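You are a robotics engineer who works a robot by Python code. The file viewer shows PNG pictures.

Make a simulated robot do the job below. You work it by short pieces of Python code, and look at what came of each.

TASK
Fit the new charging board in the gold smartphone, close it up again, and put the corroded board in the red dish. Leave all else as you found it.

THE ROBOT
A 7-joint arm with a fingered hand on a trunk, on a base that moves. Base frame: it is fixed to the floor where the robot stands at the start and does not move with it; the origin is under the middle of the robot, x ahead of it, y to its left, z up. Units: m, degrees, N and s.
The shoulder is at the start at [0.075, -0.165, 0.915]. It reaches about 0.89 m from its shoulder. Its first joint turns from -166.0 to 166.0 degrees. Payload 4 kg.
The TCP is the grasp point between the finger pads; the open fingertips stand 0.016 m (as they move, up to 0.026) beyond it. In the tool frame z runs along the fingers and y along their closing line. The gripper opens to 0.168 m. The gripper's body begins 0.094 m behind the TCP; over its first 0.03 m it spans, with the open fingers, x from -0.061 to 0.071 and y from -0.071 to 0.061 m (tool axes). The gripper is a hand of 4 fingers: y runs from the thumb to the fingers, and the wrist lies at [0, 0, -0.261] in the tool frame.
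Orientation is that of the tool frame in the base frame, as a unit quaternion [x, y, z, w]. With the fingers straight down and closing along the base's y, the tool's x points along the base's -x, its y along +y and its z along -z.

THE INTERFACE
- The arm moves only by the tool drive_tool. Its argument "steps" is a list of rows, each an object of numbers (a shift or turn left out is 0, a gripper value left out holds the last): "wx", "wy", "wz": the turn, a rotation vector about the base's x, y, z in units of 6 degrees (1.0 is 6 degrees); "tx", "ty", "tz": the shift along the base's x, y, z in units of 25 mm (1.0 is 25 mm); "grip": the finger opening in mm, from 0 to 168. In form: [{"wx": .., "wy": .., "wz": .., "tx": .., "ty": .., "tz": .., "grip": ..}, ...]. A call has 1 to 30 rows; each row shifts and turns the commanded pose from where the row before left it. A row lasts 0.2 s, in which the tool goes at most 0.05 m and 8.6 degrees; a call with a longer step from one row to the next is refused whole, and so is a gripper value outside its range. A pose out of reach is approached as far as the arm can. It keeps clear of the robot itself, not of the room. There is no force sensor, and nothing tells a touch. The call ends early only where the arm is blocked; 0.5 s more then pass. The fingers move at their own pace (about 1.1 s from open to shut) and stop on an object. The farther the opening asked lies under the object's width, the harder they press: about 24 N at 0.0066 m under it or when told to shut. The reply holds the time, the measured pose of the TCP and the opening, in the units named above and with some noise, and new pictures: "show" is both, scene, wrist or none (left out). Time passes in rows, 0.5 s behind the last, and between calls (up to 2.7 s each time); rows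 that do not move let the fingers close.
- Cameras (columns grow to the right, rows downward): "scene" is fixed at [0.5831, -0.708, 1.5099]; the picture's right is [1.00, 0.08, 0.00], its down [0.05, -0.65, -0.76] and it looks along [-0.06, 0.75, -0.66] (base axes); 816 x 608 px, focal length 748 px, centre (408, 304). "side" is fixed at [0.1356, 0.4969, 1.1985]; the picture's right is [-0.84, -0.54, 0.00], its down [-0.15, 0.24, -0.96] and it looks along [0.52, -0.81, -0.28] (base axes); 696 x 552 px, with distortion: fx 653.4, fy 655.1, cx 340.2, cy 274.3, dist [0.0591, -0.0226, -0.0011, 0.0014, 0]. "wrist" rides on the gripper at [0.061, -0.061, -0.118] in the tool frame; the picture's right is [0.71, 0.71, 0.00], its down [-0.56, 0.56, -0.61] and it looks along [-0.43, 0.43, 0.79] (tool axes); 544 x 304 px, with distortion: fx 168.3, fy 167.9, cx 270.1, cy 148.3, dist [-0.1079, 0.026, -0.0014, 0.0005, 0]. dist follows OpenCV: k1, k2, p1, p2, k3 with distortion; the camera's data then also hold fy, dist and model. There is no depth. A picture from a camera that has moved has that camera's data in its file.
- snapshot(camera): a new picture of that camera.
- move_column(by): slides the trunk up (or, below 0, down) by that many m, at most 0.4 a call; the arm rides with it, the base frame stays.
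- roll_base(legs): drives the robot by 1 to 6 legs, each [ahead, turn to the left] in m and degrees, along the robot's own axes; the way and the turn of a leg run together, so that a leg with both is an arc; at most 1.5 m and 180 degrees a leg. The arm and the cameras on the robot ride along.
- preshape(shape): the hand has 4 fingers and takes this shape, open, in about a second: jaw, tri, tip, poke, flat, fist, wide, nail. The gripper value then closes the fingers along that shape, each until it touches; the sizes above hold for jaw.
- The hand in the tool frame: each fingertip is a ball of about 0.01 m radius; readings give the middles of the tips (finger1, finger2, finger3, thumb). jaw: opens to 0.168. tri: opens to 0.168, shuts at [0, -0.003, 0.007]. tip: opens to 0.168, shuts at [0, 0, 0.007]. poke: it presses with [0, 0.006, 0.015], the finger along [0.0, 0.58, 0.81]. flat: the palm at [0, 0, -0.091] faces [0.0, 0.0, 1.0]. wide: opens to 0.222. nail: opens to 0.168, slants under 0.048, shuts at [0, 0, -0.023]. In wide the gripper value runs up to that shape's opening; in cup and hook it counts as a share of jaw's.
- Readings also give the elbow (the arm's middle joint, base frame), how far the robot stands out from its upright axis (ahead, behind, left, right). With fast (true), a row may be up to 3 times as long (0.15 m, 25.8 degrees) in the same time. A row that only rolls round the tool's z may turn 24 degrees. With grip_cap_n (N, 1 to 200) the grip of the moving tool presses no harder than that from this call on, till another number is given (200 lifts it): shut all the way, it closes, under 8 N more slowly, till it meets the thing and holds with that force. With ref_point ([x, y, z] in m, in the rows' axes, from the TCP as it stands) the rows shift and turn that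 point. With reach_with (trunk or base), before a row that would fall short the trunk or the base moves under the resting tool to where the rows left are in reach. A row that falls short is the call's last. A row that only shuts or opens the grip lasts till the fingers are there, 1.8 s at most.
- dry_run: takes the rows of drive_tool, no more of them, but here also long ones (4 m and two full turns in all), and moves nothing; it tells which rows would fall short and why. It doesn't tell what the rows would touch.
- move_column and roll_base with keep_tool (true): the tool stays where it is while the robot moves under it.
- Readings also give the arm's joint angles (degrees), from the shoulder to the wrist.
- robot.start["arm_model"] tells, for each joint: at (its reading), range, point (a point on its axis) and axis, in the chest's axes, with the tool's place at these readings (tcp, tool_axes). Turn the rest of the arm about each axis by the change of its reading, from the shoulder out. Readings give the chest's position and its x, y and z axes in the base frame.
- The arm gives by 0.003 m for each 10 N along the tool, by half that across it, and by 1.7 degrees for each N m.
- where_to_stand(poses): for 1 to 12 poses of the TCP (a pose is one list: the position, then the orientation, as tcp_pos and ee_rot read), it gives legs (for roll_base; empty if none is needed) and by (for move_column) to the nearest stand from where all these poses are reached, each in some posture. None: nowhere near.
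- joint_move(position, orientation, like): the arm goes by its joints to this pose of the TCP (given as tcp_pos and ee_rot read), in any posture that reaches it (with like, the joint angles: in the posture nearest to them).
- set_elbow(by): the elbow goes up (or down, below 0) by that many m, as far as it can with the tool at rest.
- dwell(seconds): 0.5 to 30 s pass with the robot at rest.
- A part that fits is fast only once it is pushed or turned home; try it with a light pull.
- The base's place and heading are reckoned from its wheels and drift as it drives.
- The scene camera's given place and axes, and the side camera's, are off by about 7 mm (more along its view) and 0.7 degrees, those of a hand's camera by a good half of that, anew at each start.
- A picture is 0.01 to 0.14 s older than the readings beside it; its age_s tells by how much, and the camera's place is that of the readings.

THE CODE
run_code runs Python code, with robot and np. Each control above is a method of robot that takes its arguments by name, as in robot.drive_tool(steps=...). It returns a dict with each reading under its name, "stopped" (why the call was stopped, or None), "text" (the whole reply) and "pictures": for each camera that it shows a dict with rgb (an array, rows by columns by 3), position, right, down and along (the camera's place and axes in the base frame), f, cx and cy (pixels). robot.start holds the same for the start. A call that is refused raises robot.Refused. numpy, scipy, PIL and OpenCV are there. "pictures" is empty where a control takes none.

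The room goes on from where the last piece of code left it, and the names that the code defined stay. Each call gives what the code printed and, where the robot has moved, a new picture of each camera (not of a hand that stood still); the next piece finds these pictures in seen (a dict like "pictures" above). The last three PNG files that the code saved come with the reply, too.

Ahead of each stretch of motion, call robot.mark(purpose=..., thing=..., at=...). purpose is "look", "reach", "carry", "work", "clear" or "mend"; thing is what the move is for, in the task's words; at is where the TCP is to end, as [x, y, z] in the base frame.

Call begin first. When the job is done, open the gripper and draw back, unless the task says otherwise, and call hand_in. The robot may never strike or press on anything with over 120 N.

Request:
begin()

```text
The code runs in /workdir/runs/start0.
t: 0.0
tcp_pos: [0.263, -0.2824, 1.0283]
ee_rot: [0.0, 1.0, 0.0, 0.0]
opening: 0.1677
shape: jaw
fingertips: [[0.0931, -0.0001, 0.0067], [-0.0001, 0.0928, 0.0068], [-0.093, 0.0004, 0.0071], [0.0001, -0.093, 0.0066]]
joint angles: [84.7, -44.3, -20.9, 110.8, -25.2, 90.0, -105.2]
elbow: [0.031, -0.1275, 1.2521]
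trunk travel left (down, up): [-0.479, 0.111]
robot x, y, heading: [0.0033, 0.0022, 0.0]
stands out: [0.368, 0.255, 0.267, 0.388]
chest position: [0.0016, -0.0005, 0.9949]
chest axes: [[1.0, 0.0, 0.0], [0.0, 1.0, 0.0], [0.0, 0.0, 1.0]]
at 0 s; pictures: scene, wrist, side
```

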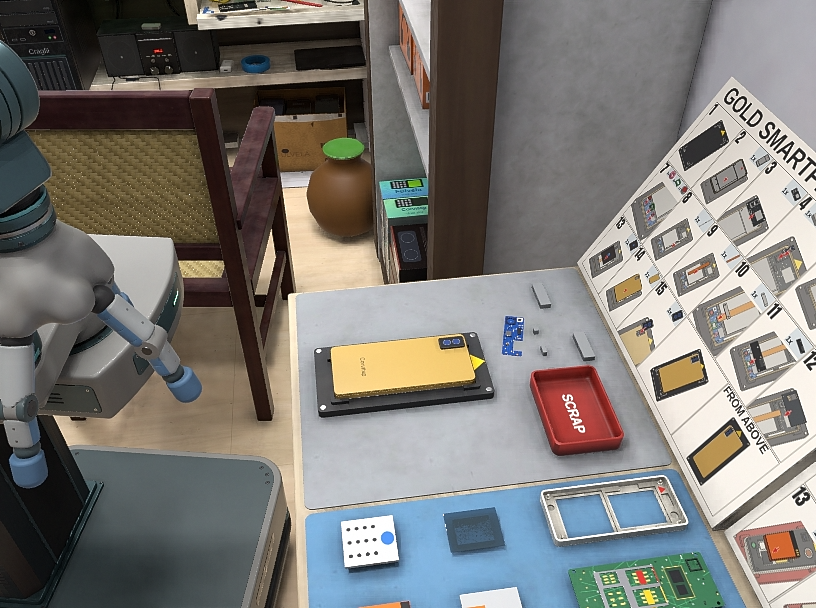

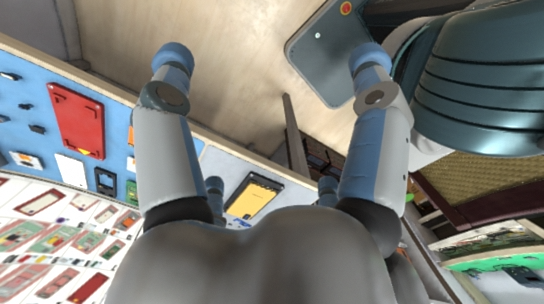

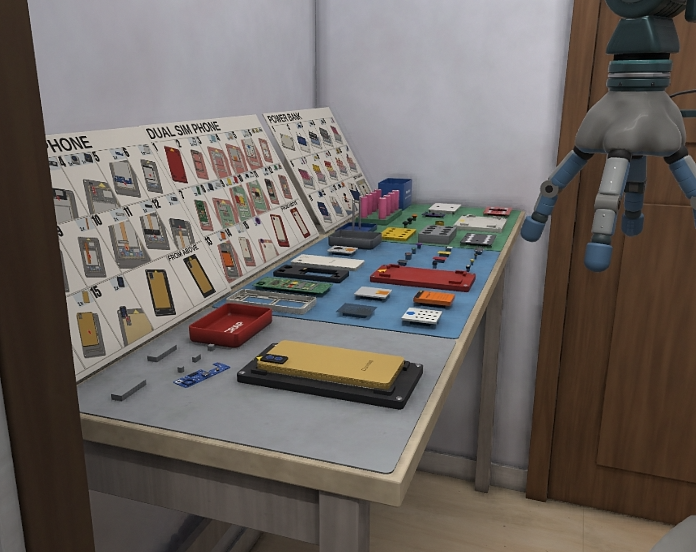

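```python
import os, json
print(os.listdir('.'))
print(robot.start.keys())
print(robot.start['text'])
print(json.dumps(robot.start['arm_model'],indent=0, default=str)[:4000])
for k,v in robot.start['pictures'].items():
    print(k,{a:(b if a!='rgb' else b.shape) for a,b in v.items()})
print([x for x in dir(robot) if not x.startswith('_')])
from PIL import Image
import cv2
def crop(im,box,scale,name,interp=cv2.INTER_CUBIC):
    x0,y0,x1,y1=box
    c=im[y0:y1,x0:x1]
    c=cv2.resize(c,None,fx=scale,fy=scale,interpolation=interp)
    Image.fromarray(c).save(name)
P=robot.start['pictures']
crop(P['scene']['rgb'],(570,60,816,540),3,'a.png')
crop(P['scene']['rgb'],(300,260,640,470),4,'b.png')
crop(P['side']['rgb'],(40,110,260,390),5,'c.png')
```

```text
['now.json', '.link', '.new', '.mark', '.shown', 'printed.txt', 'pics']
dict_keys(['stopped', 'text', 't', 'tcp_pos', 'ee_rot', 'opening', 'shape', 'fingertips', 'joint angles', 'elbow', 'trunk travel left (down, up)', 'robot x, y, heading', 'stands out', 'chest position', 'chest axes', 'pictures', 'arm_model'])
t: 0.0
tcp_pos: [0.263, -0.2824, 1.0283]
ee_rot: [0.0, 1.0, 0.0, 0.0]
opening: 0.1677
shape: jaw
fingertips: [[0.0931, -0.0001, 0.0067], [-0.0001, 0.0928, 0.0068], [-0.093, 0.0004, 0.0071], [0.0001, -0.093, 0.0066]]
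joint angles: [84.7, -44.3, -20.9, 110.8, -25.2, 90.0, -105.2]
elbow: [0.031, -0.1275, 1.2521]
trunk travel left (down, up): [-0.479, 0.111]
robot x, y, heading: [0.0033, 0.0022, 0.0]
stands out: [0.368, 0.255, 0.267, 0.388]
chest position: [0.0016, -0.0005, 0.9949]
chest axes: [[1.0, 0.0, 0.0], [0.0, 1.0, 0.0], [0.0, 0.0, 1.0]]
{
"at": [
84.65,
-44.31,
-20.86,
110.84,
-25.19,
90.02,
-105.15
],
"range": [
[
-164.0,
164.0
],
[
-135.0,
135.0
],
[
-84.0,
118.0
],
[
2.0,
147.0
],
[
-84.0,
84.0
],
[
-115.0,
115.0
],
[
-172.0,
172.0
]
],
"point": [
[
0.06,
0.0,
-0.1597
],
[
0.0755,
-0.1652,
-0.0797
],
[
0.0755,
-0.1652,
0.0001
],
[
0.0299,
-0.1265,
0.258
],
[
0.1912,
-0.2634,
0.294
],
[
0.2635,
-0.283,
0.294
],
[
0.2634,
-0.283,
0.224
]
],
"axis": [
[
0.0,
0.0,
-1.0
],
[
0.0,
0.0,
-1.0
],
[
0.6473,
0.7622,
-0.0001
],
[
0.6473,
0.7622,
-0.0001
],
[
0.0002,
-0.0003,
-1.0
],
[
0.2613,
0.9653,
-0.0002
],
[
-0.0001,
-0.0002,
-1.0
]
],
"slides": [
false,
false,
false,
false,
false,
false,
false
],
"tcp": [
0.2634,
-0.283,
0.0332
],
"tool_axes": [
[
-1.0,
-0.0001,
0.0001
],
[
-0.0001,
1.0,
-0.0002
],
[
-0.0001,
-0.0002,
-1.0
]
]
}
scene {'position': array([ 0.5831, -0.708 ,  1.5099]), 'right': array([0.997 , 0.0771, 0.    ]), 'down': array([ 0.0506, -0.6536, -0.7552]), 'along': array([-0.0583,  0.7529, -0.6555]), 'f': 747.5, 'cx': 408.0, 'cy': 304.0, 'age_s': 0.038, 'rgb': (608, 816, 3)}
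wrist {'position': array([ 0.2033, -0.344 ,  1.1475]), 'right': array([-7.062e-01,  7.080e-01, -3.000e-04]), 'down': array([0.5585, 0.5573, 0.6146]), 'along': array([ 0.4352,  0.4338, -0.7889]), 'f': 168.3, 'cx': 270.1, 'cy': 148.3, 'fy': 167.9, 'dist': array([-0.1079,  0.026 , -0.0014,  0.0005,  0.    ]), 'model': 'radial', 'age_s': 0.05, 'rgb': (304, 544, 3)}
side {'position': array([0.1356, 0.4969, 1.1985]), 'right': array([-0.8437, -0.5368,  0.    ]), 'down': array([-0.1498,  0.2355, -0.9603]), 'along': array([ 0.5155, -0.8102, -0.2791]), 'f': 653.4, 'cx': 340.2, 'cy': 274.3, 'fy': 655.1, 'dist': array([ 0.0591, -0.0226, -0.0011,  0.0014,  0.    ]), 'model': 'radial', 'age_s': 0.02, 'rgb': (552, 696, 3)}
['Refused', 'start']
at 0 s; pictures: a.png, b.png, c.png
```

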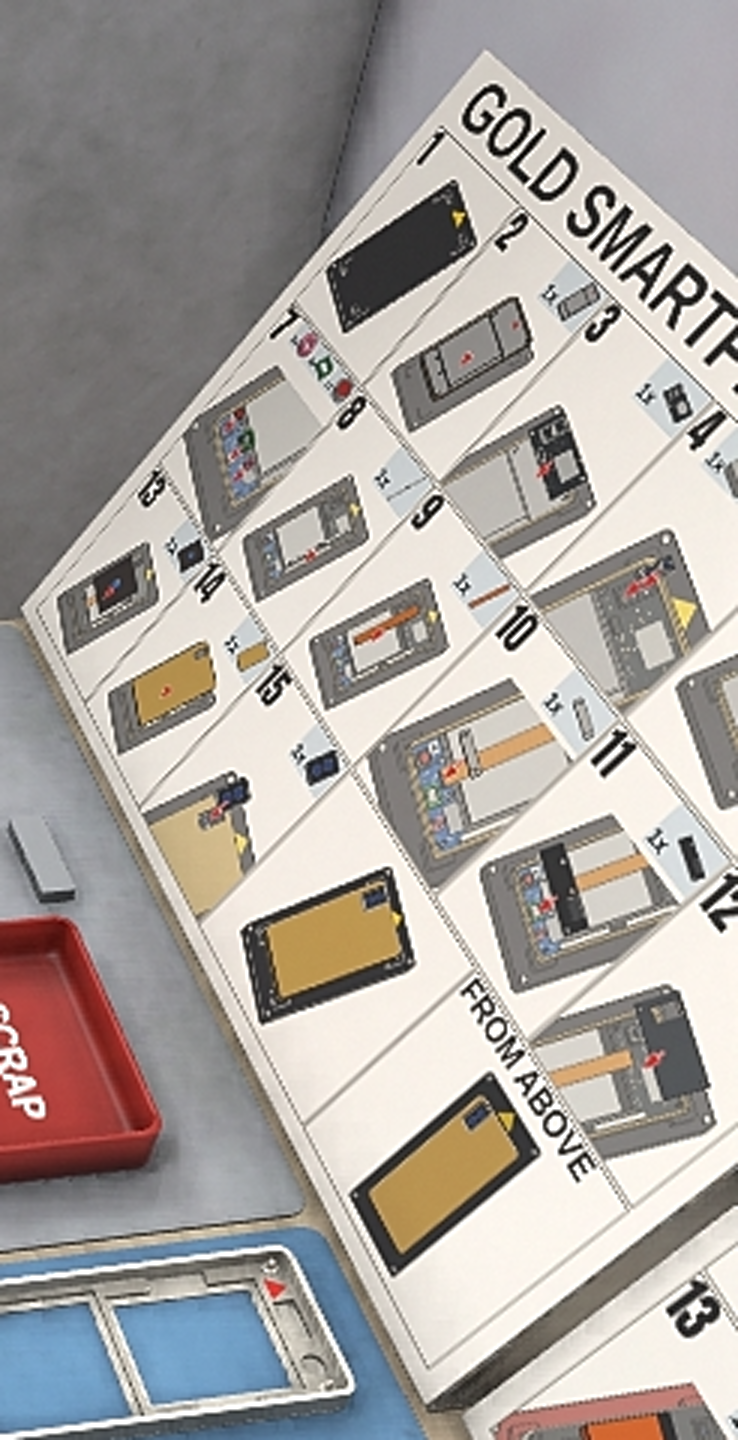

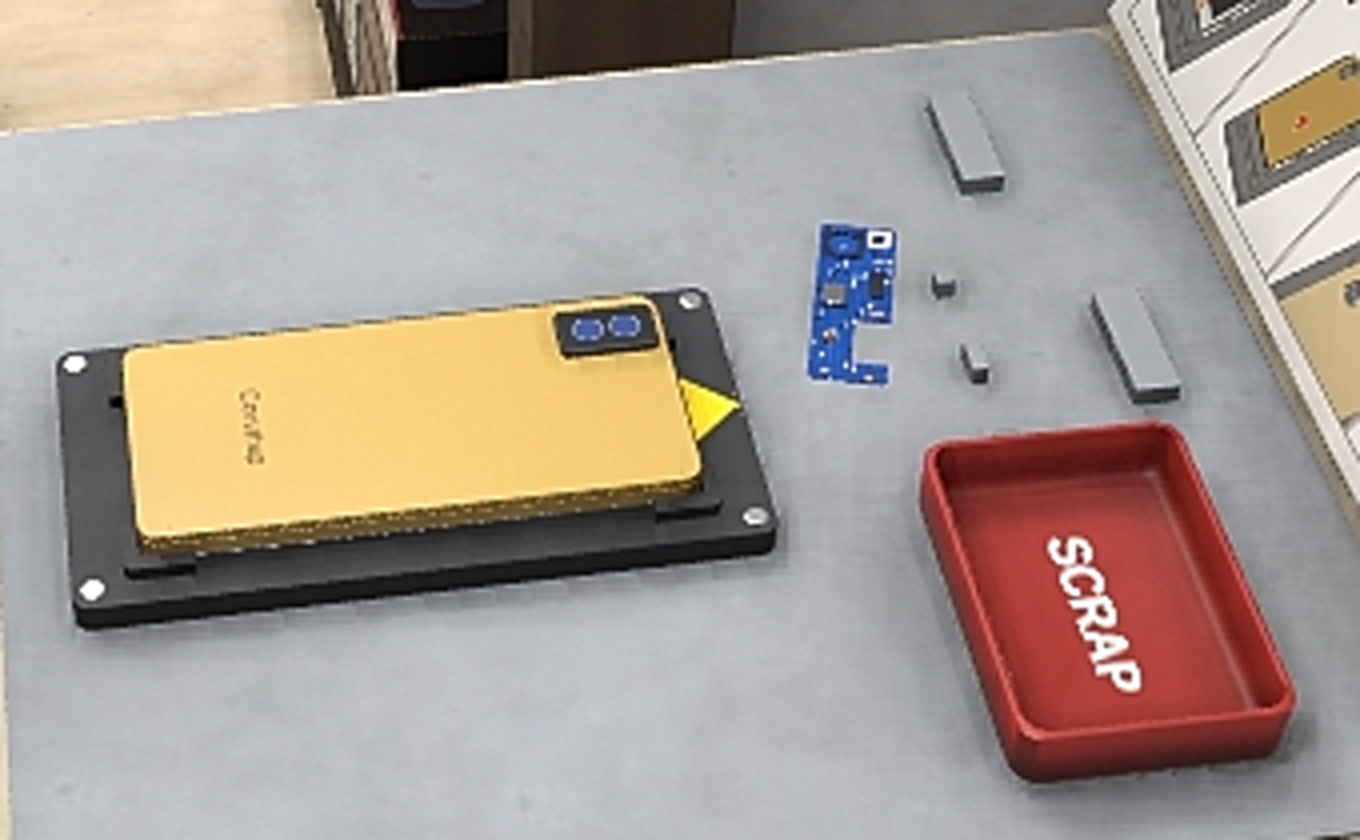

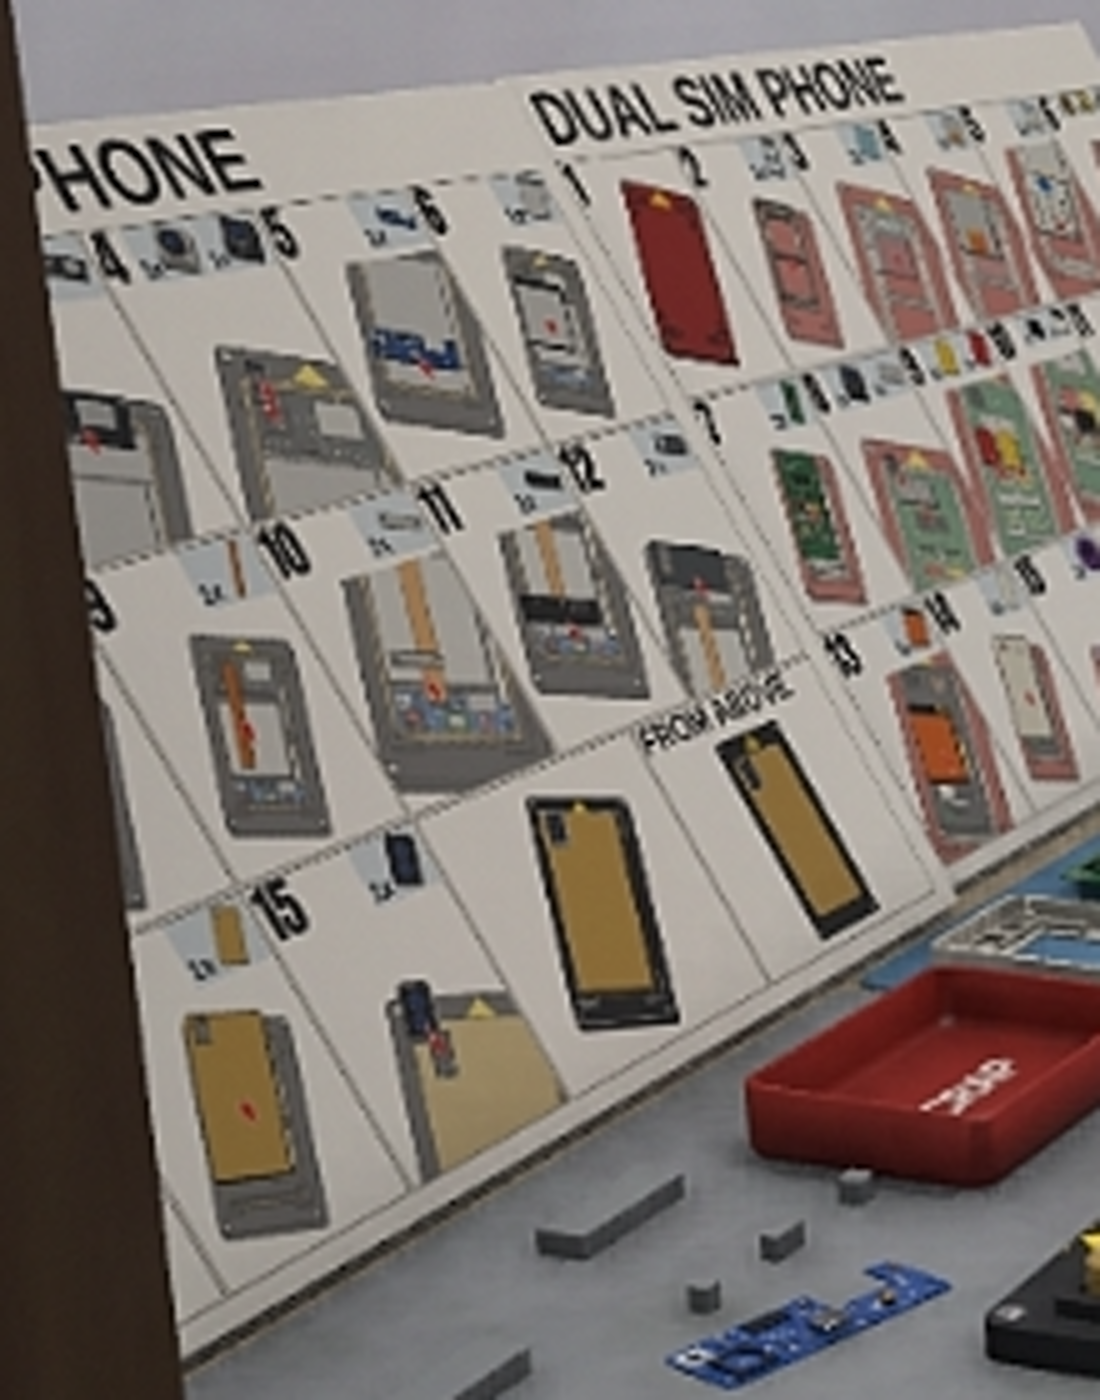

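```python
r=robot.snapshot(camera='scene')
print(r.keys()); print(r['text'])
def avg(cam,n=8):
    ims=[]
    for i in range(n):
        r=robot.snapshot(camera=cam)
        p=r['pictures'][cam]
        ims.append(p['rgb'].astype(np.float32))
    q=dict(p); q['rgb']=np.clip(np.mean(ims,0)+.5,0,255).astype(np.uint8); q['f32']=np.mean(ims,0); q['std']=np.std(ims,0).mean()
    return q,r
S0,r=avg('scene',12); D0,r=avg('side',12); W0,r=avg('wrist',6)
print(S0['std'],D0['std'],W0['std'],r.get('t'))
print(os.listdir('pics')[:10])
crop(S0['rgb'],(300,260,640,470),4,'b.png')
crop(D0['rgb'],(90,290,440,430),4,'c.png')
```

```text
dict_keys(['stopped', 'text', 'taken', 'pictures'])
taken
0.82021946 0.71634126 6.216843 None
['001_scene.png', '025_side.png', '019_side.png', '029_wrist.png', '032_wrist.json', '009_scene.png', '000_scene.png', '013_scene.png', '010_scene.png', '014_scene.json']
at 0 s; pictures: b.png, c.png
```

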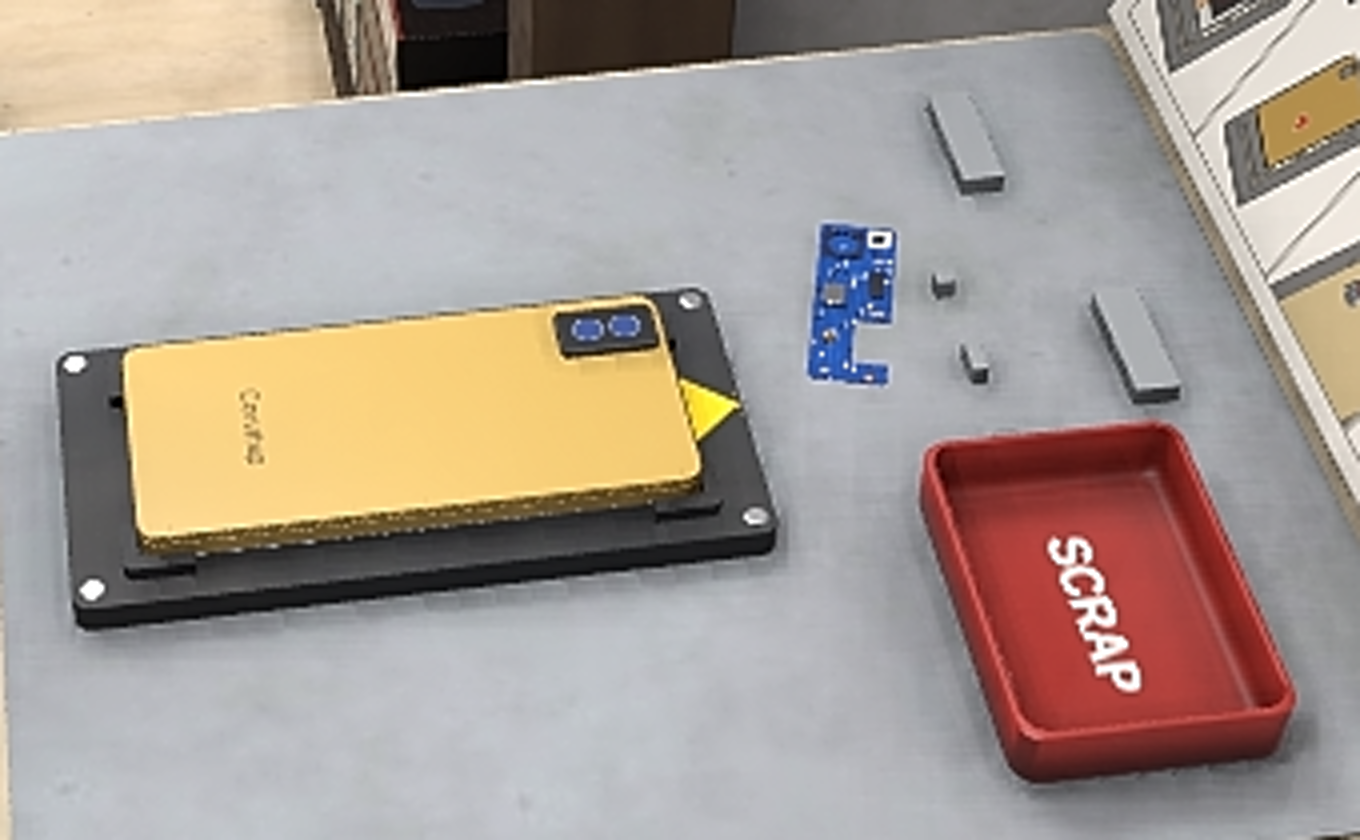

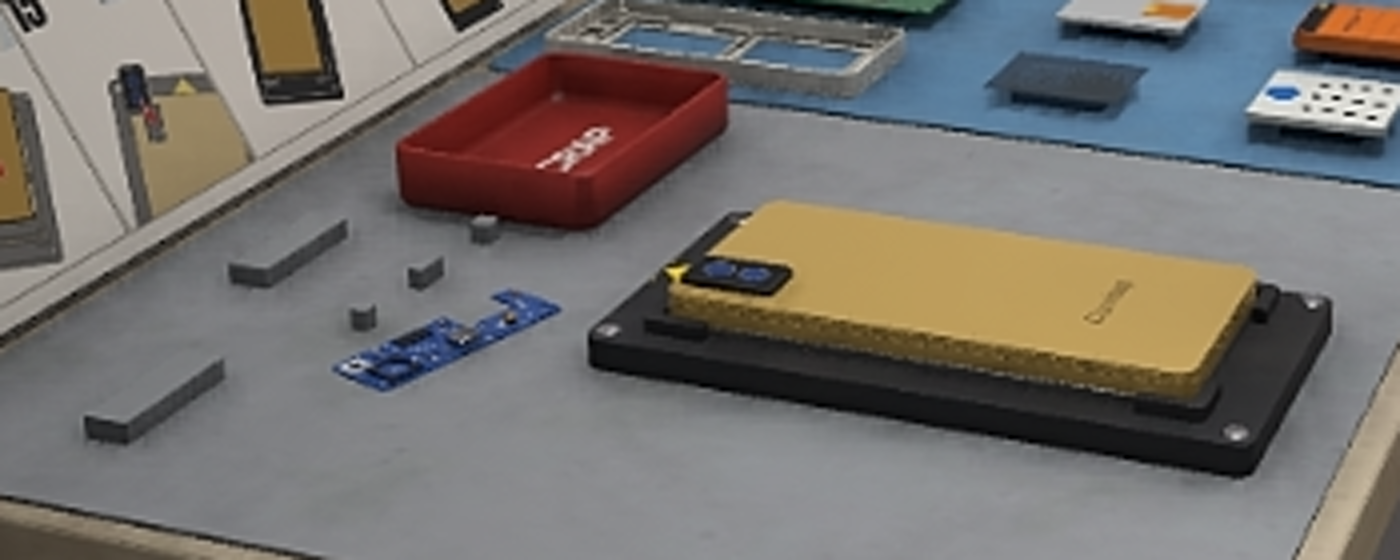

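```python
from scipy.spatial.transform import Rotation as Rot
from scipy.optimize import least_squares
def KD(c):
    K=np.array([[c['f'],0,c['cx']],[0,c.get('fy',c['f']),c['cy']],[0,0,1.]])
    d=np.array(c.get('dist',np.zeros(5)),float)
    return K,d
def Rc(c):
    R=np.array([c['right'],c['down'],c['along']],float)
    u,s,vt=np.linalg.svd(R); return u@vt
def proj(c,X):
    X=np.asarray(X,float); sh=X.shape[:-1]
    K,d=KD(c); Y=(X.reshape(-1,3)-c['position'])@Rc(c).T
    x=Y[:,0]/Y[:,2]; y=Y[:,1]/Y[:,2]; r2=x*x+y*y
    k=1+d[0]*r2+d[1]*r2**2+d[4]*r2**3
    xd=x*k+2*d[2]*x*y+d[3]*(r2+2*x*x); yd=y*k+d[2]*(r2+2*y*y)+2*d[3]*x*y
    return np.stack([K[0,0]*xd+K[0,2],K[1,1]*yd+K[1,2]],-1).reshape(sh+(2,))
def ray(c,uv):
    K,d=KD(c)
    p=cv2.undistortPointsIter(np.array(uv,float).reshape(-1,1,2),K,d,None,None,(cv2.TERM_CRITERIA_COUNT|cv2.TERM_CRITERIA_EPS,100,1e-9)).reshape(-1,2)
    v=np.c_[p,np.ones(len(p))]@Rc(c); v/=np.linalg.norm(v,axis=1)[:,None]
    return v[0] if np.ndim(uv)==1 else v
def onz(c,uv,z):
    v=ray(c,uv); t=(z-c['position'][2])/v[...,2]
    return c['position']+v*np.asarray(t)[...,None]
def tri(obs):
    A=np.zeros((3,3)); b=np.zeros(3)
    for c,uv in obs:
        v=ray(c,uv); M=np.eye(3)-np.outer(v,v); A+=M; b+=M@c['position']
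    X=np.linalg.solve(A,b)
    return X,[np.round(proj(c,X)-uv,2) for c,uv in obs]
np.set_printoptions(precision=4,suppress=True,linewidth=150)
def cs(x,y): return np.array([300+(x+.5)/4-.5,260+(y+.5)/4-.5])
def cd(x,y): return np.array([90+(x+.5)/4-.5,290+(y+.5)/4-.5])
prs={'scr_far_left(+x+y)':(cs(689,299),cd(608,329)),'scr(-x+y)':(cs(74,363),cd(1236,433)),'scr(-x-y)':(cs(91,589),cd(1313,302)),
'lens1':(cs(623,325),cd(718,270)),'lens2':(cs(587,329),cd(754,273)),'white':(cs(879,239),cd(354,367)),'blk1':(cs(942,278),cd(363,309)),'blk2':(cs(973,355),cd(426,264))}
for k,(a,b) in prs.items(): print(k,*tri([(S0,a),(D0,b)]))
```

```text
scr_far_left(+x+y) [ 0.6093 -0.0325  0.8769] [array([-0.42,  0.3 ]), array([-0.49, -0.26])]
scr(-x+y) [ 0.4249 -0.0737  0.876 ] [array([-0.25,  0.09]), array([-0.3 , -0.07])]
scr(-x-y) [ 0.4448 -0.1619  0.8758] [array([-0.1 ,  0.03]), array([-0.09, -0.02])]
lens1 [ 0.5893 -0.0594  0.8902] [array([-0.35,  0.23]), array([-0.38, -0.19])]
lens2 [ 0.5786 -0.0625  0.8906] [array([-0.44,  0.29]), array([-0.49, -0.23])]
white [0.6697 0.0102 0.8671] [array([-0.66,  0.56]), array([-0.82, -0.5 ])]
blk1 [ 0.6882 -0.0121  0.8723] [array([-0.53,  0.46]), array([-0.62, -0.39])]
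blk2 [ 0.6958 -0.0463  0.8726] [array([-0.53,  0.44]), array([-0.57, -0.35])]
at 0 s; pictures: none, as the robot has not moved
```

```python
def ca(x,y): return np.array([570+(x+.5)/3-.5,60+(y+.5)/3-.5])
def cc(x,y): return np.array([40+(x+.5)/5-.5,110+(y+.5)/5-.5])
pp={'fa_tri':(ca(507,1119),cc(754,744)),'fin_tri':(ca(397,917),cc(580,807)),'15tri':(ca(241,842),cc(479,1010)),'14arrow':(ca(166,691),cc(248,1110)),'9tri':(ca(433,617),cc(241,647)),'4tri':(ca(685,609),cc(310,377)),'12arr':(ca(654,1060),cc(701,586)),'10arr':(ca(453,771),cc(433,688))}
Xs=[]
for k,(a,b) in pp.items():
    X,e=tri([(S0,a),(D0,b)]); print(k,X,e); Xs.append(X)
Xs=np.array(Xs); m=Xs.mean(0); u,s,vt=np.linalg.svd(Xs-m); n=vt[2]; n=n if n[2]>0 else -n
print(m,n,s)
pr=np.cross([0,0,1.],n); pr/=np.linalg.norm(pr); pu=np.cross(n,pr); print(pr,pu)
def rect(c,o,ex,ey,rx,ry,res,interp=cv2.INTER_CUBIC,key='rgb'):
    xs=np.arange(rx[0],rx[1],res); ys=np.arange(ry[1],ry[0],-res)
    G=o+xs[None,:,None]*np.asarray(ex)+ys[:,None,None]*np.asarray(ey)
    uv=proj(c,G).astype(np.float32)
    return np.clip(cv2.remap(c[key],uv[...,0],uv[...,1],interp),0,255).astype(np.uint8)
PO=(m,pr,pu)
Image.fromarray(rect(S0,m,pr,pu,(-.25,.2),(-.13,.22),.0003)).save('a.png')
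Image.fromarray(rect(D0,m,pr,pu,(-.25,.2),(-.13,.22),.0003)).save('b.png')
```

```text
fa_tri [ 0.8685 -0.2157  0.9358] [array([-0.55,  0.53]), array([-0.37, -0.3 ])]
fin_tri [ 0.851  -0.1287  0.9391] [array([-0.71,  0.74]), array([-0.58, -0.49])]
15tri [ 0.8154 -0.0574  0.9051] [array([-0.67,  0.69]), array([-0.67, -0.52])]
14arrow [0.7977 0.0284 0.9087] [array([-0.79,  0.89]), array([-0.97, -0.78])]
9tri [ 0.8681 -0.0357  1.0024] [array([-0.55,  0.74]), array([-0.55, -0.56])]
4tri [ 0.9175 -0.1035  1.061 ] [array([-0.85,  1.2 ]), array([-0.67, -0.79])]
12arr [ 0.8978 -0.2265  0.9806] [array([-0.19,  0.2 ]), array([-0.12, -0.11])]
10arr [ 0.8676 -0.0947  0.9793] [array([-0.69,  0.82]), array([-0.6 , -0.57])]
[ 0.8604 -0.1042  0.964 ] [-0.8449 -0.1893  0.5003] [0.2441 0.1522 0.0006]
[ 0.2186 -0.9758  0.    ] [0.4882 0.1094 0.8658]
at 0 s; pictures: a.png, b.png
```

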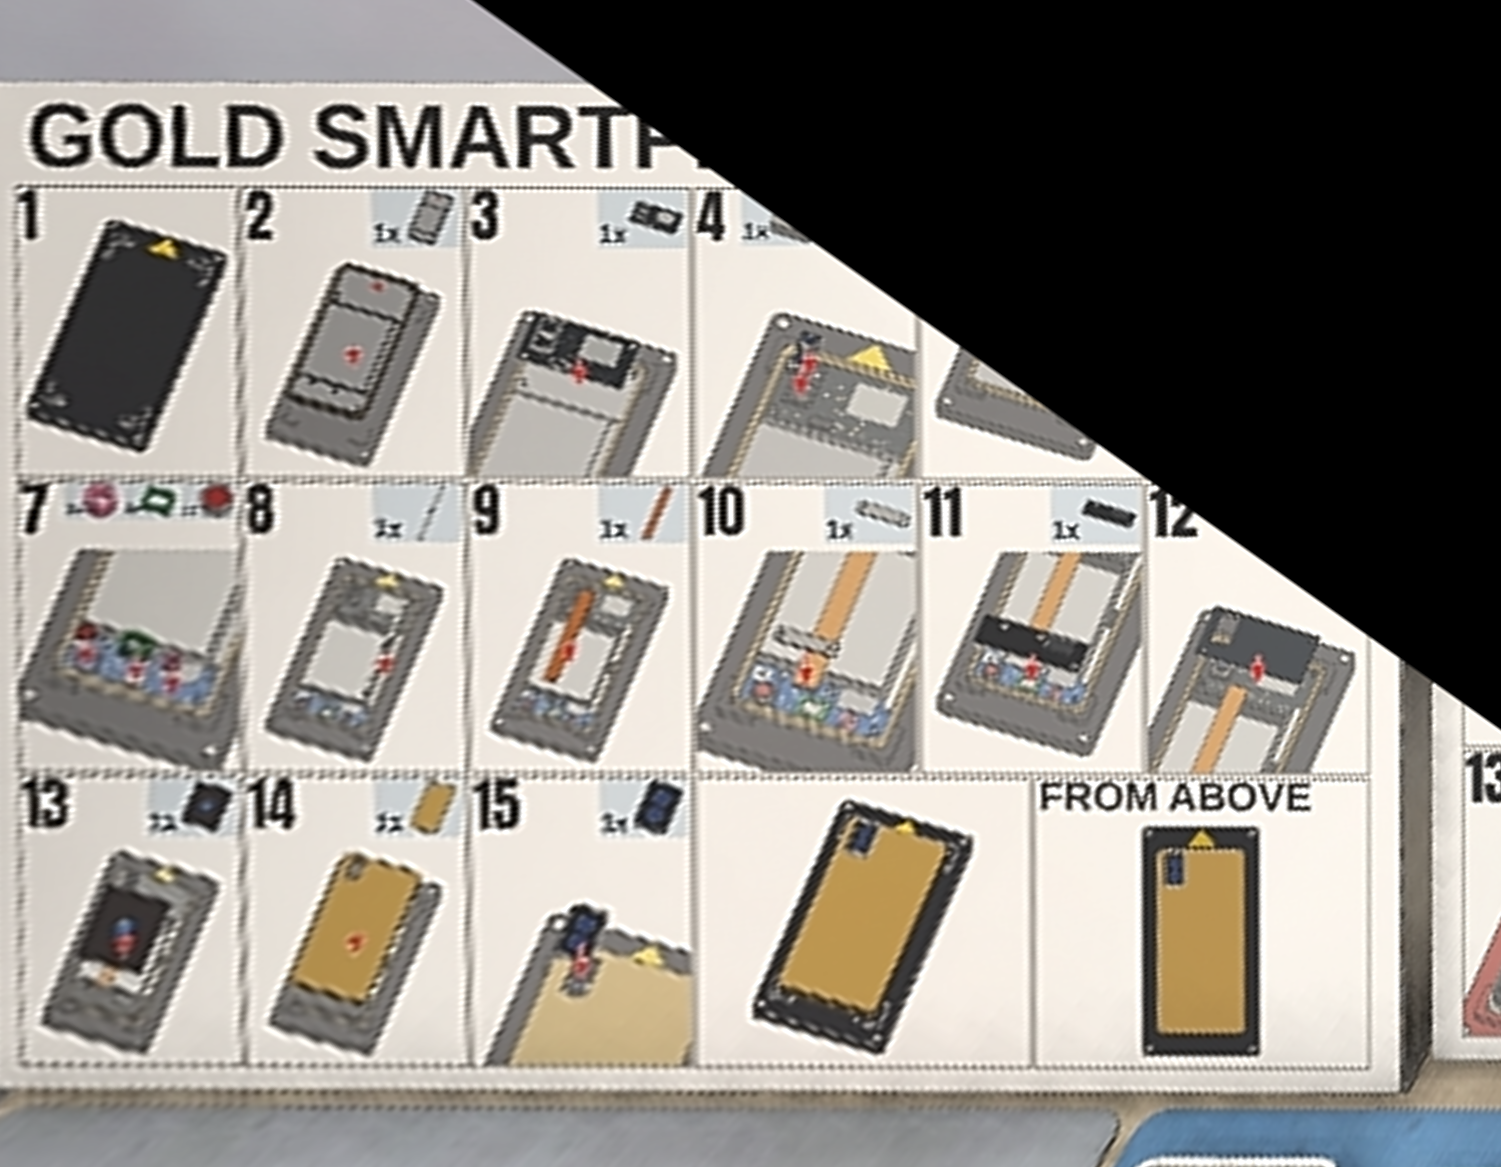

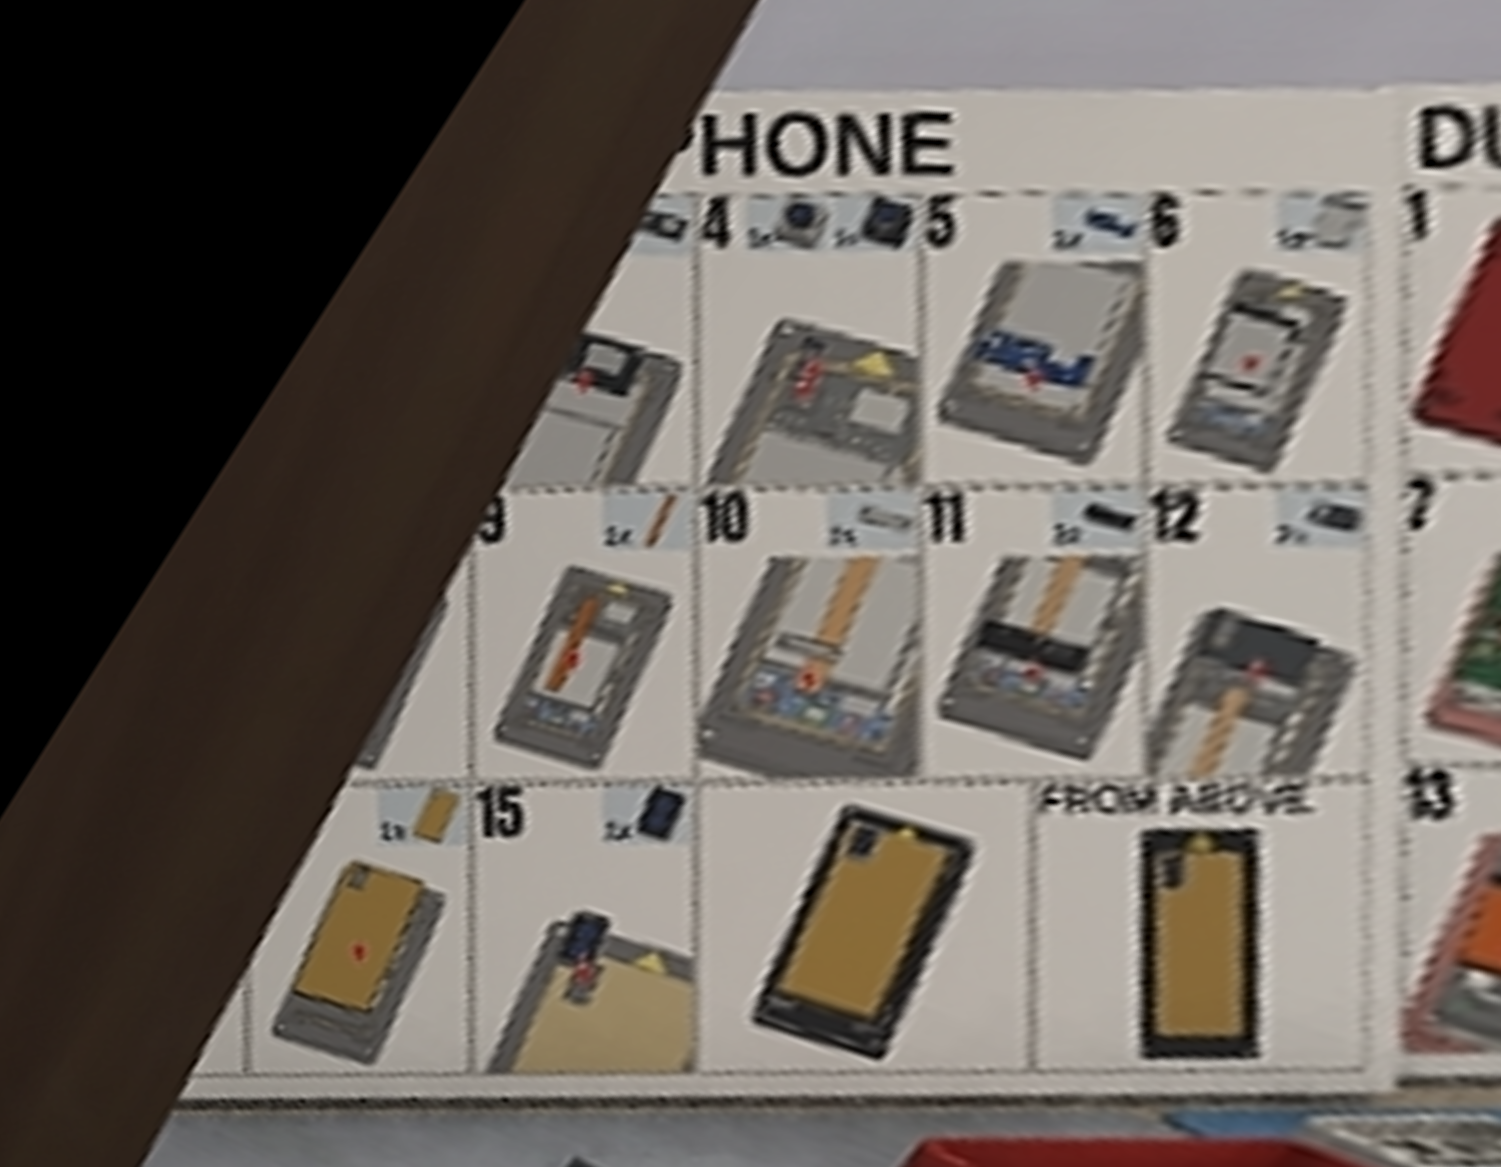

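```python
import time
th=np.radians(12.65)
EX=np.array([np.cos(th),np.sin(th),0]); EY=np.array([-np.sin(th),np.cos(th),0]); EZ=np.array([0,0,1.])
c0=(np.array([0.6093,-0.0325,0])+np.array([0.4448,-0.1619,0]))/2
print(c0)
from PIL import ImageDraw
def top(c,z,rx,ry,res,grid=None,o=None,key='rgb',gamma=1.0):
    o=np.array([c0[0],c0[1],z]) if o is None else np.array([o[0],o[1],z])
    im=rect(c,o,EX,EY,rx,ry,res,key=key)
    if gamma!=1: im=(255*(im/255.)**gamma).astype(np.uint8)
    I=Image.fromarray(im)
    if grid:
        d=ImageDraw.Draw(I)
        for x in np.arange(np.ceil(rx[0]/grid-1e-6)*grid,rx[1],grid):
            px=(x-rx[0])/res; d.line([px,0,px,8],fill=(255,0,255)); d.text((px+2,8),'%d'%round(x*1000),fill=(255,0,255))
            for y in np.arange(np.ceil(ry[0]/grid-1e-6)*grid,ry[1],grid):
                py=(ry[1]-y)/res; d.line([px-2,py,px+2,py],fill=(255,0,255)); d.line([px,py-2,px,py+2],fill=(255,0,255))
        for y in np.arange(np.ceil(ry[0]/grid-1e-6)*grid,ry[1],grid):
            py=(ry[1]-y)/res; d.text((2,py-5),'%d'%round(y*1000),fill=(255,0,255))
    return I
top(S0,0.866,(-.15,.30),(-.22,.16),.0003,.02).save('a.png')
top(D0,0.866,(-.15,.30),(-.22,.16),.0003,.02).save('b.png')
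crop(S0['rgb'],(310,320,510,430),7,'c.png')
```

```text
[ 0.5271 -0.0972  0.    ]
at 0 s; pictures: a.png, b.png, c.png
```

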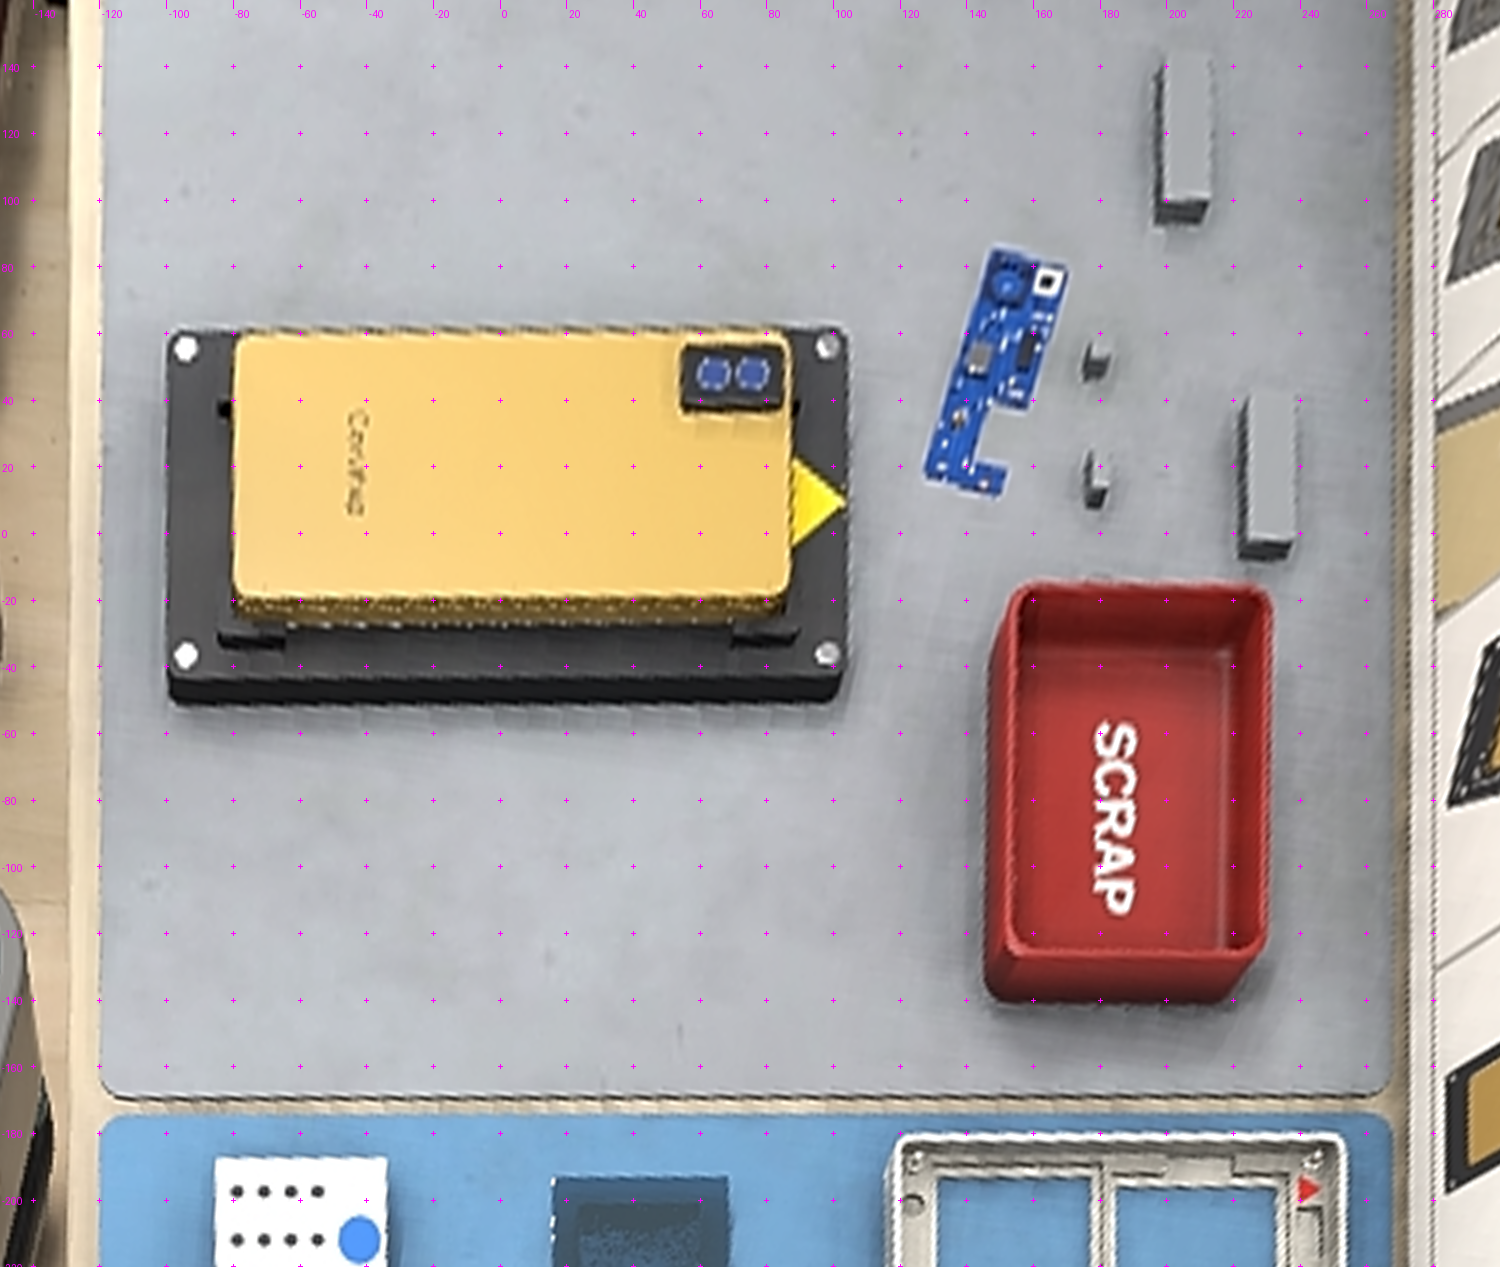

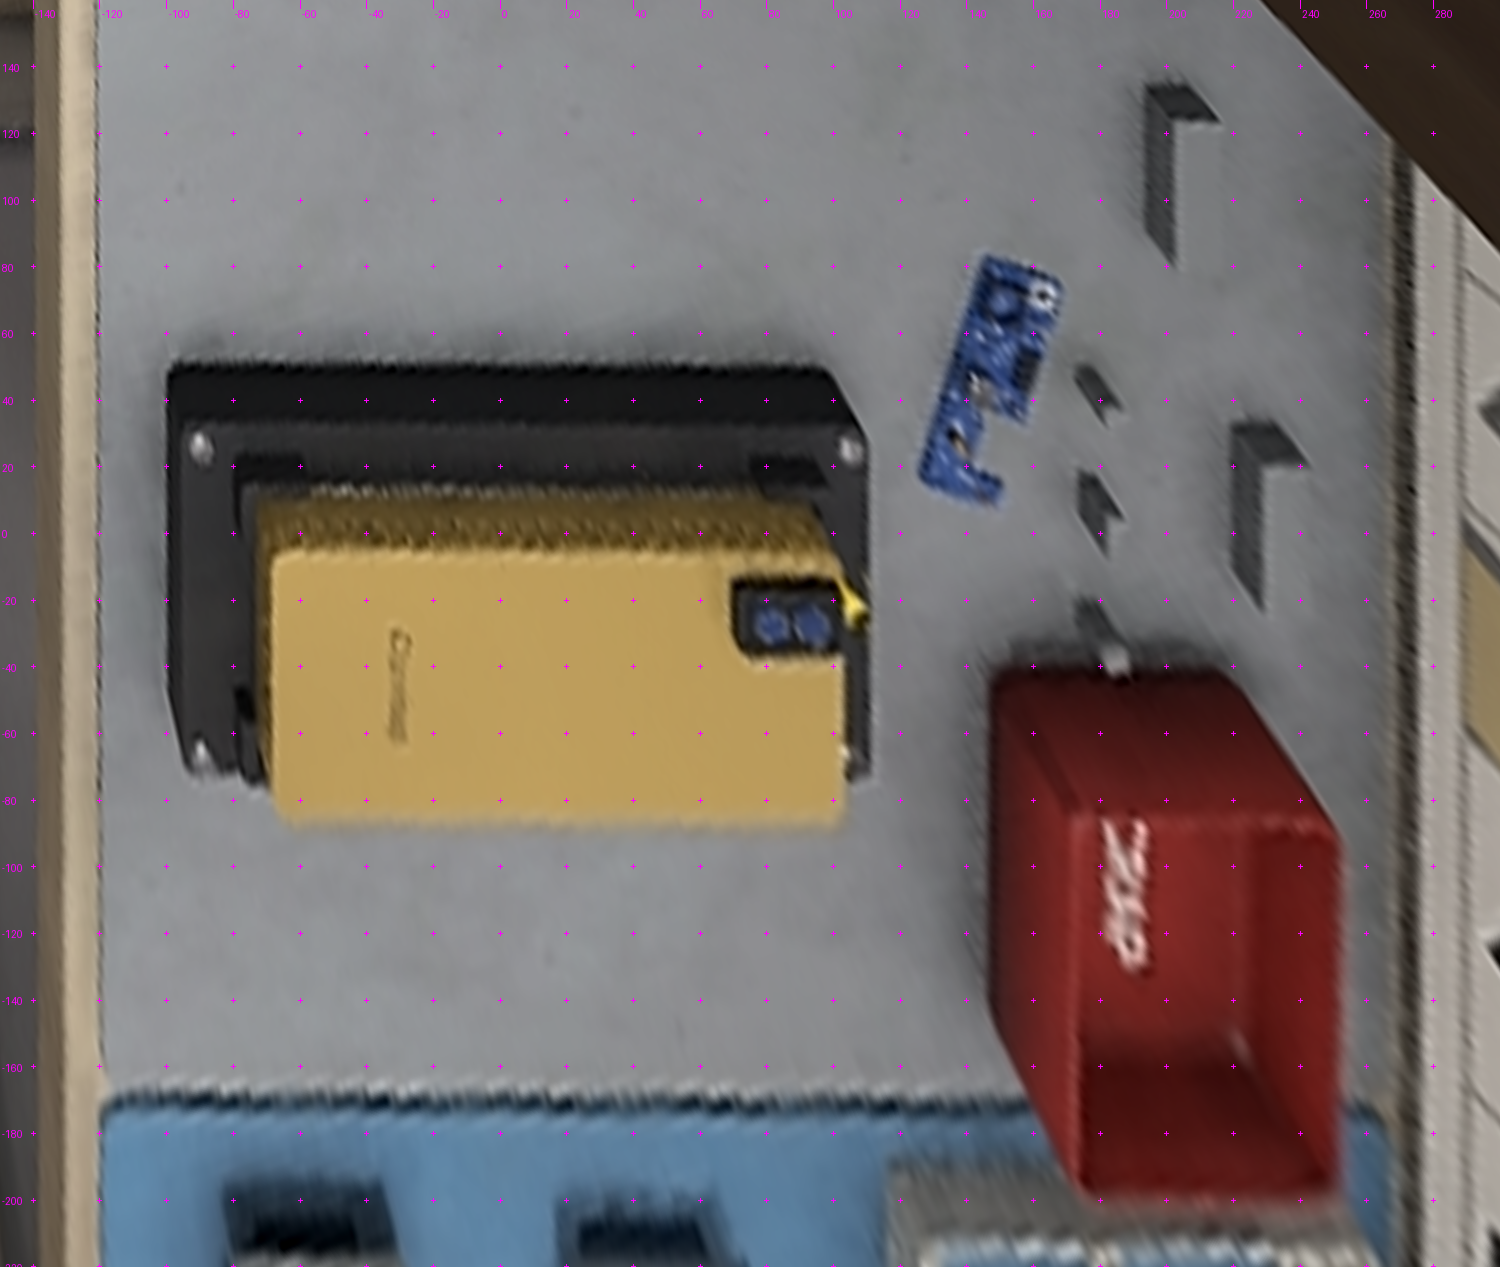

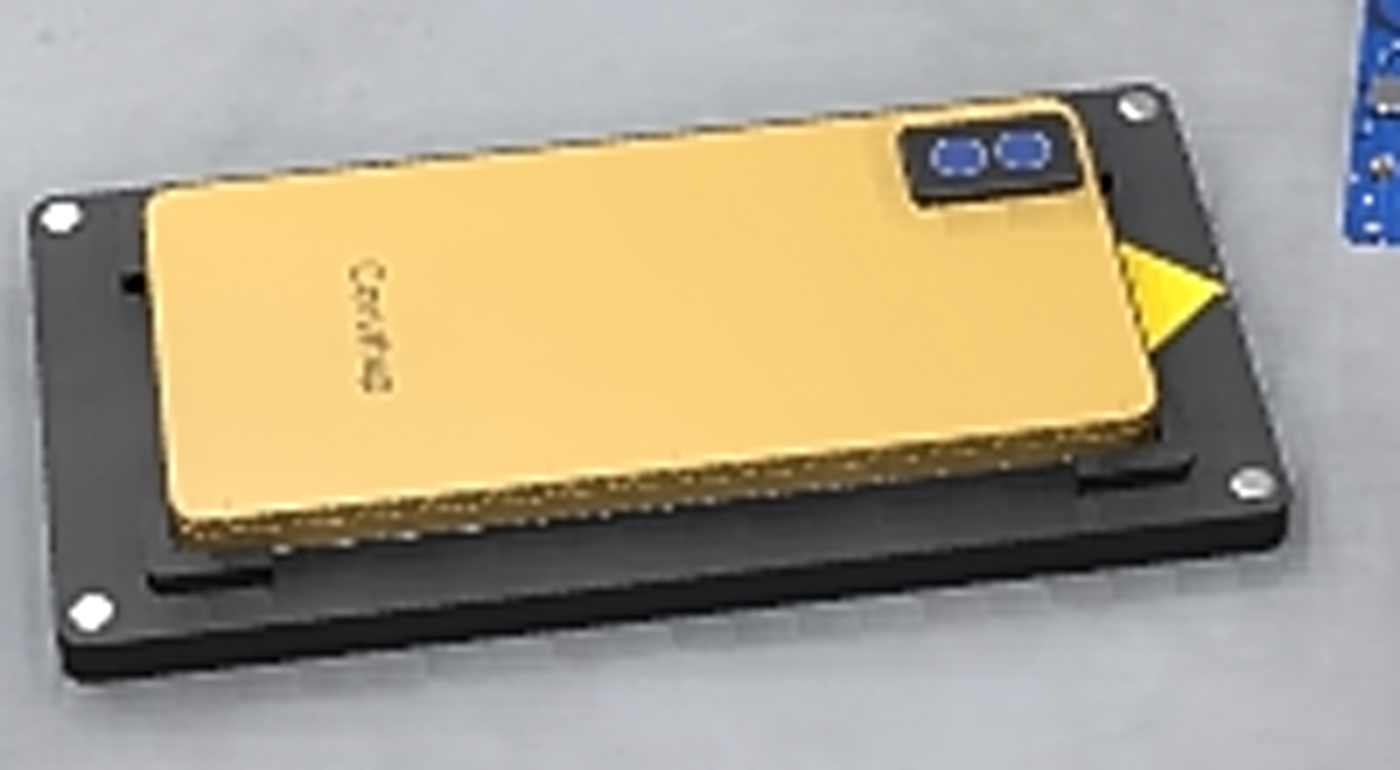

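```python
ims=[];ps=[]
for i in range(8):
    p=robot.snapshot(camera='wrist')['pictures']['wrist']; ims.append(p['rgb']); ps.append(np.r_[p['position'],p['along'],p['right'],p['age_s'],p['rgb'].mean()])
print(np.array(ps))
print(open('now.json').read()[:1500])
a=np.vstack([ims[0],ims[1],np.clip(128+3*(ims[0].astype(int)-ims[1]),0,255).astype(np.uint8)])
Image.fromarray(a).save('a.png')
Image.fromarray(np.hstack([cv2.resize(S0['rgb'][230:500,0:230],None,fx=3,fy=3,interpolation=cv2.INTER_CUBIC),cv2.resize(D0['rgb'][60:330,500:696],None,fx=3,fy=3,interpolation=cv2.INTER_CUBIC)])).save('b.png')
crop(D0['rgb'],(230,325,430,415),7,'c.png')
```

```text
[[  0.2033  -0.344    1.1475   0.4352   0.4338  -0.7889  -0.7062   0.708   -0.0003   0.05   127.026 ]
 [  0.2033  -0.344    1.1475   0.4352   0.4338  -0.7889  -0.7062   0.708   -0.0003   0.05   130.1214]
 [  0.2033  -0.344    1.1475   0.4352   0.4338  -0.7889  -0.7062   0.708   -0.0003   0.05   140.9221]
 [  0.2033  -0.344    1.1475   0.4352   0.4338  -0.7889  -0.7062   0.708   -0.0003   0.05   125.4087]
 [  0.2033  -0.344    1.1475   0.4352   0.4338  -0.7889  -0.7062   0.708   -0.0003   0.05   114.5463]
 [  0.2033  -0.344    1.1475   0.4352   0.4338  -0.7889  -0.7062   0.708   -0.0003   0.05   135.6434]
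 [  0.2033  -0.344    1.1475   0.4352   0.4338  -0.7889  -0.7062   0.708   -0.0003   0.05   122.9269]
 [  0.2033  -0.344    1.1475   0.4352   0.4338  -0.7889  -0.7062   0.708   -0.0003   0.05   127.7625]]
{"scene": "pics/001_scene", "wrist": "pics/001_wrist", "side": "pics/001_side"}
at 0 s; pictures: a.png, b.png, c.png
```

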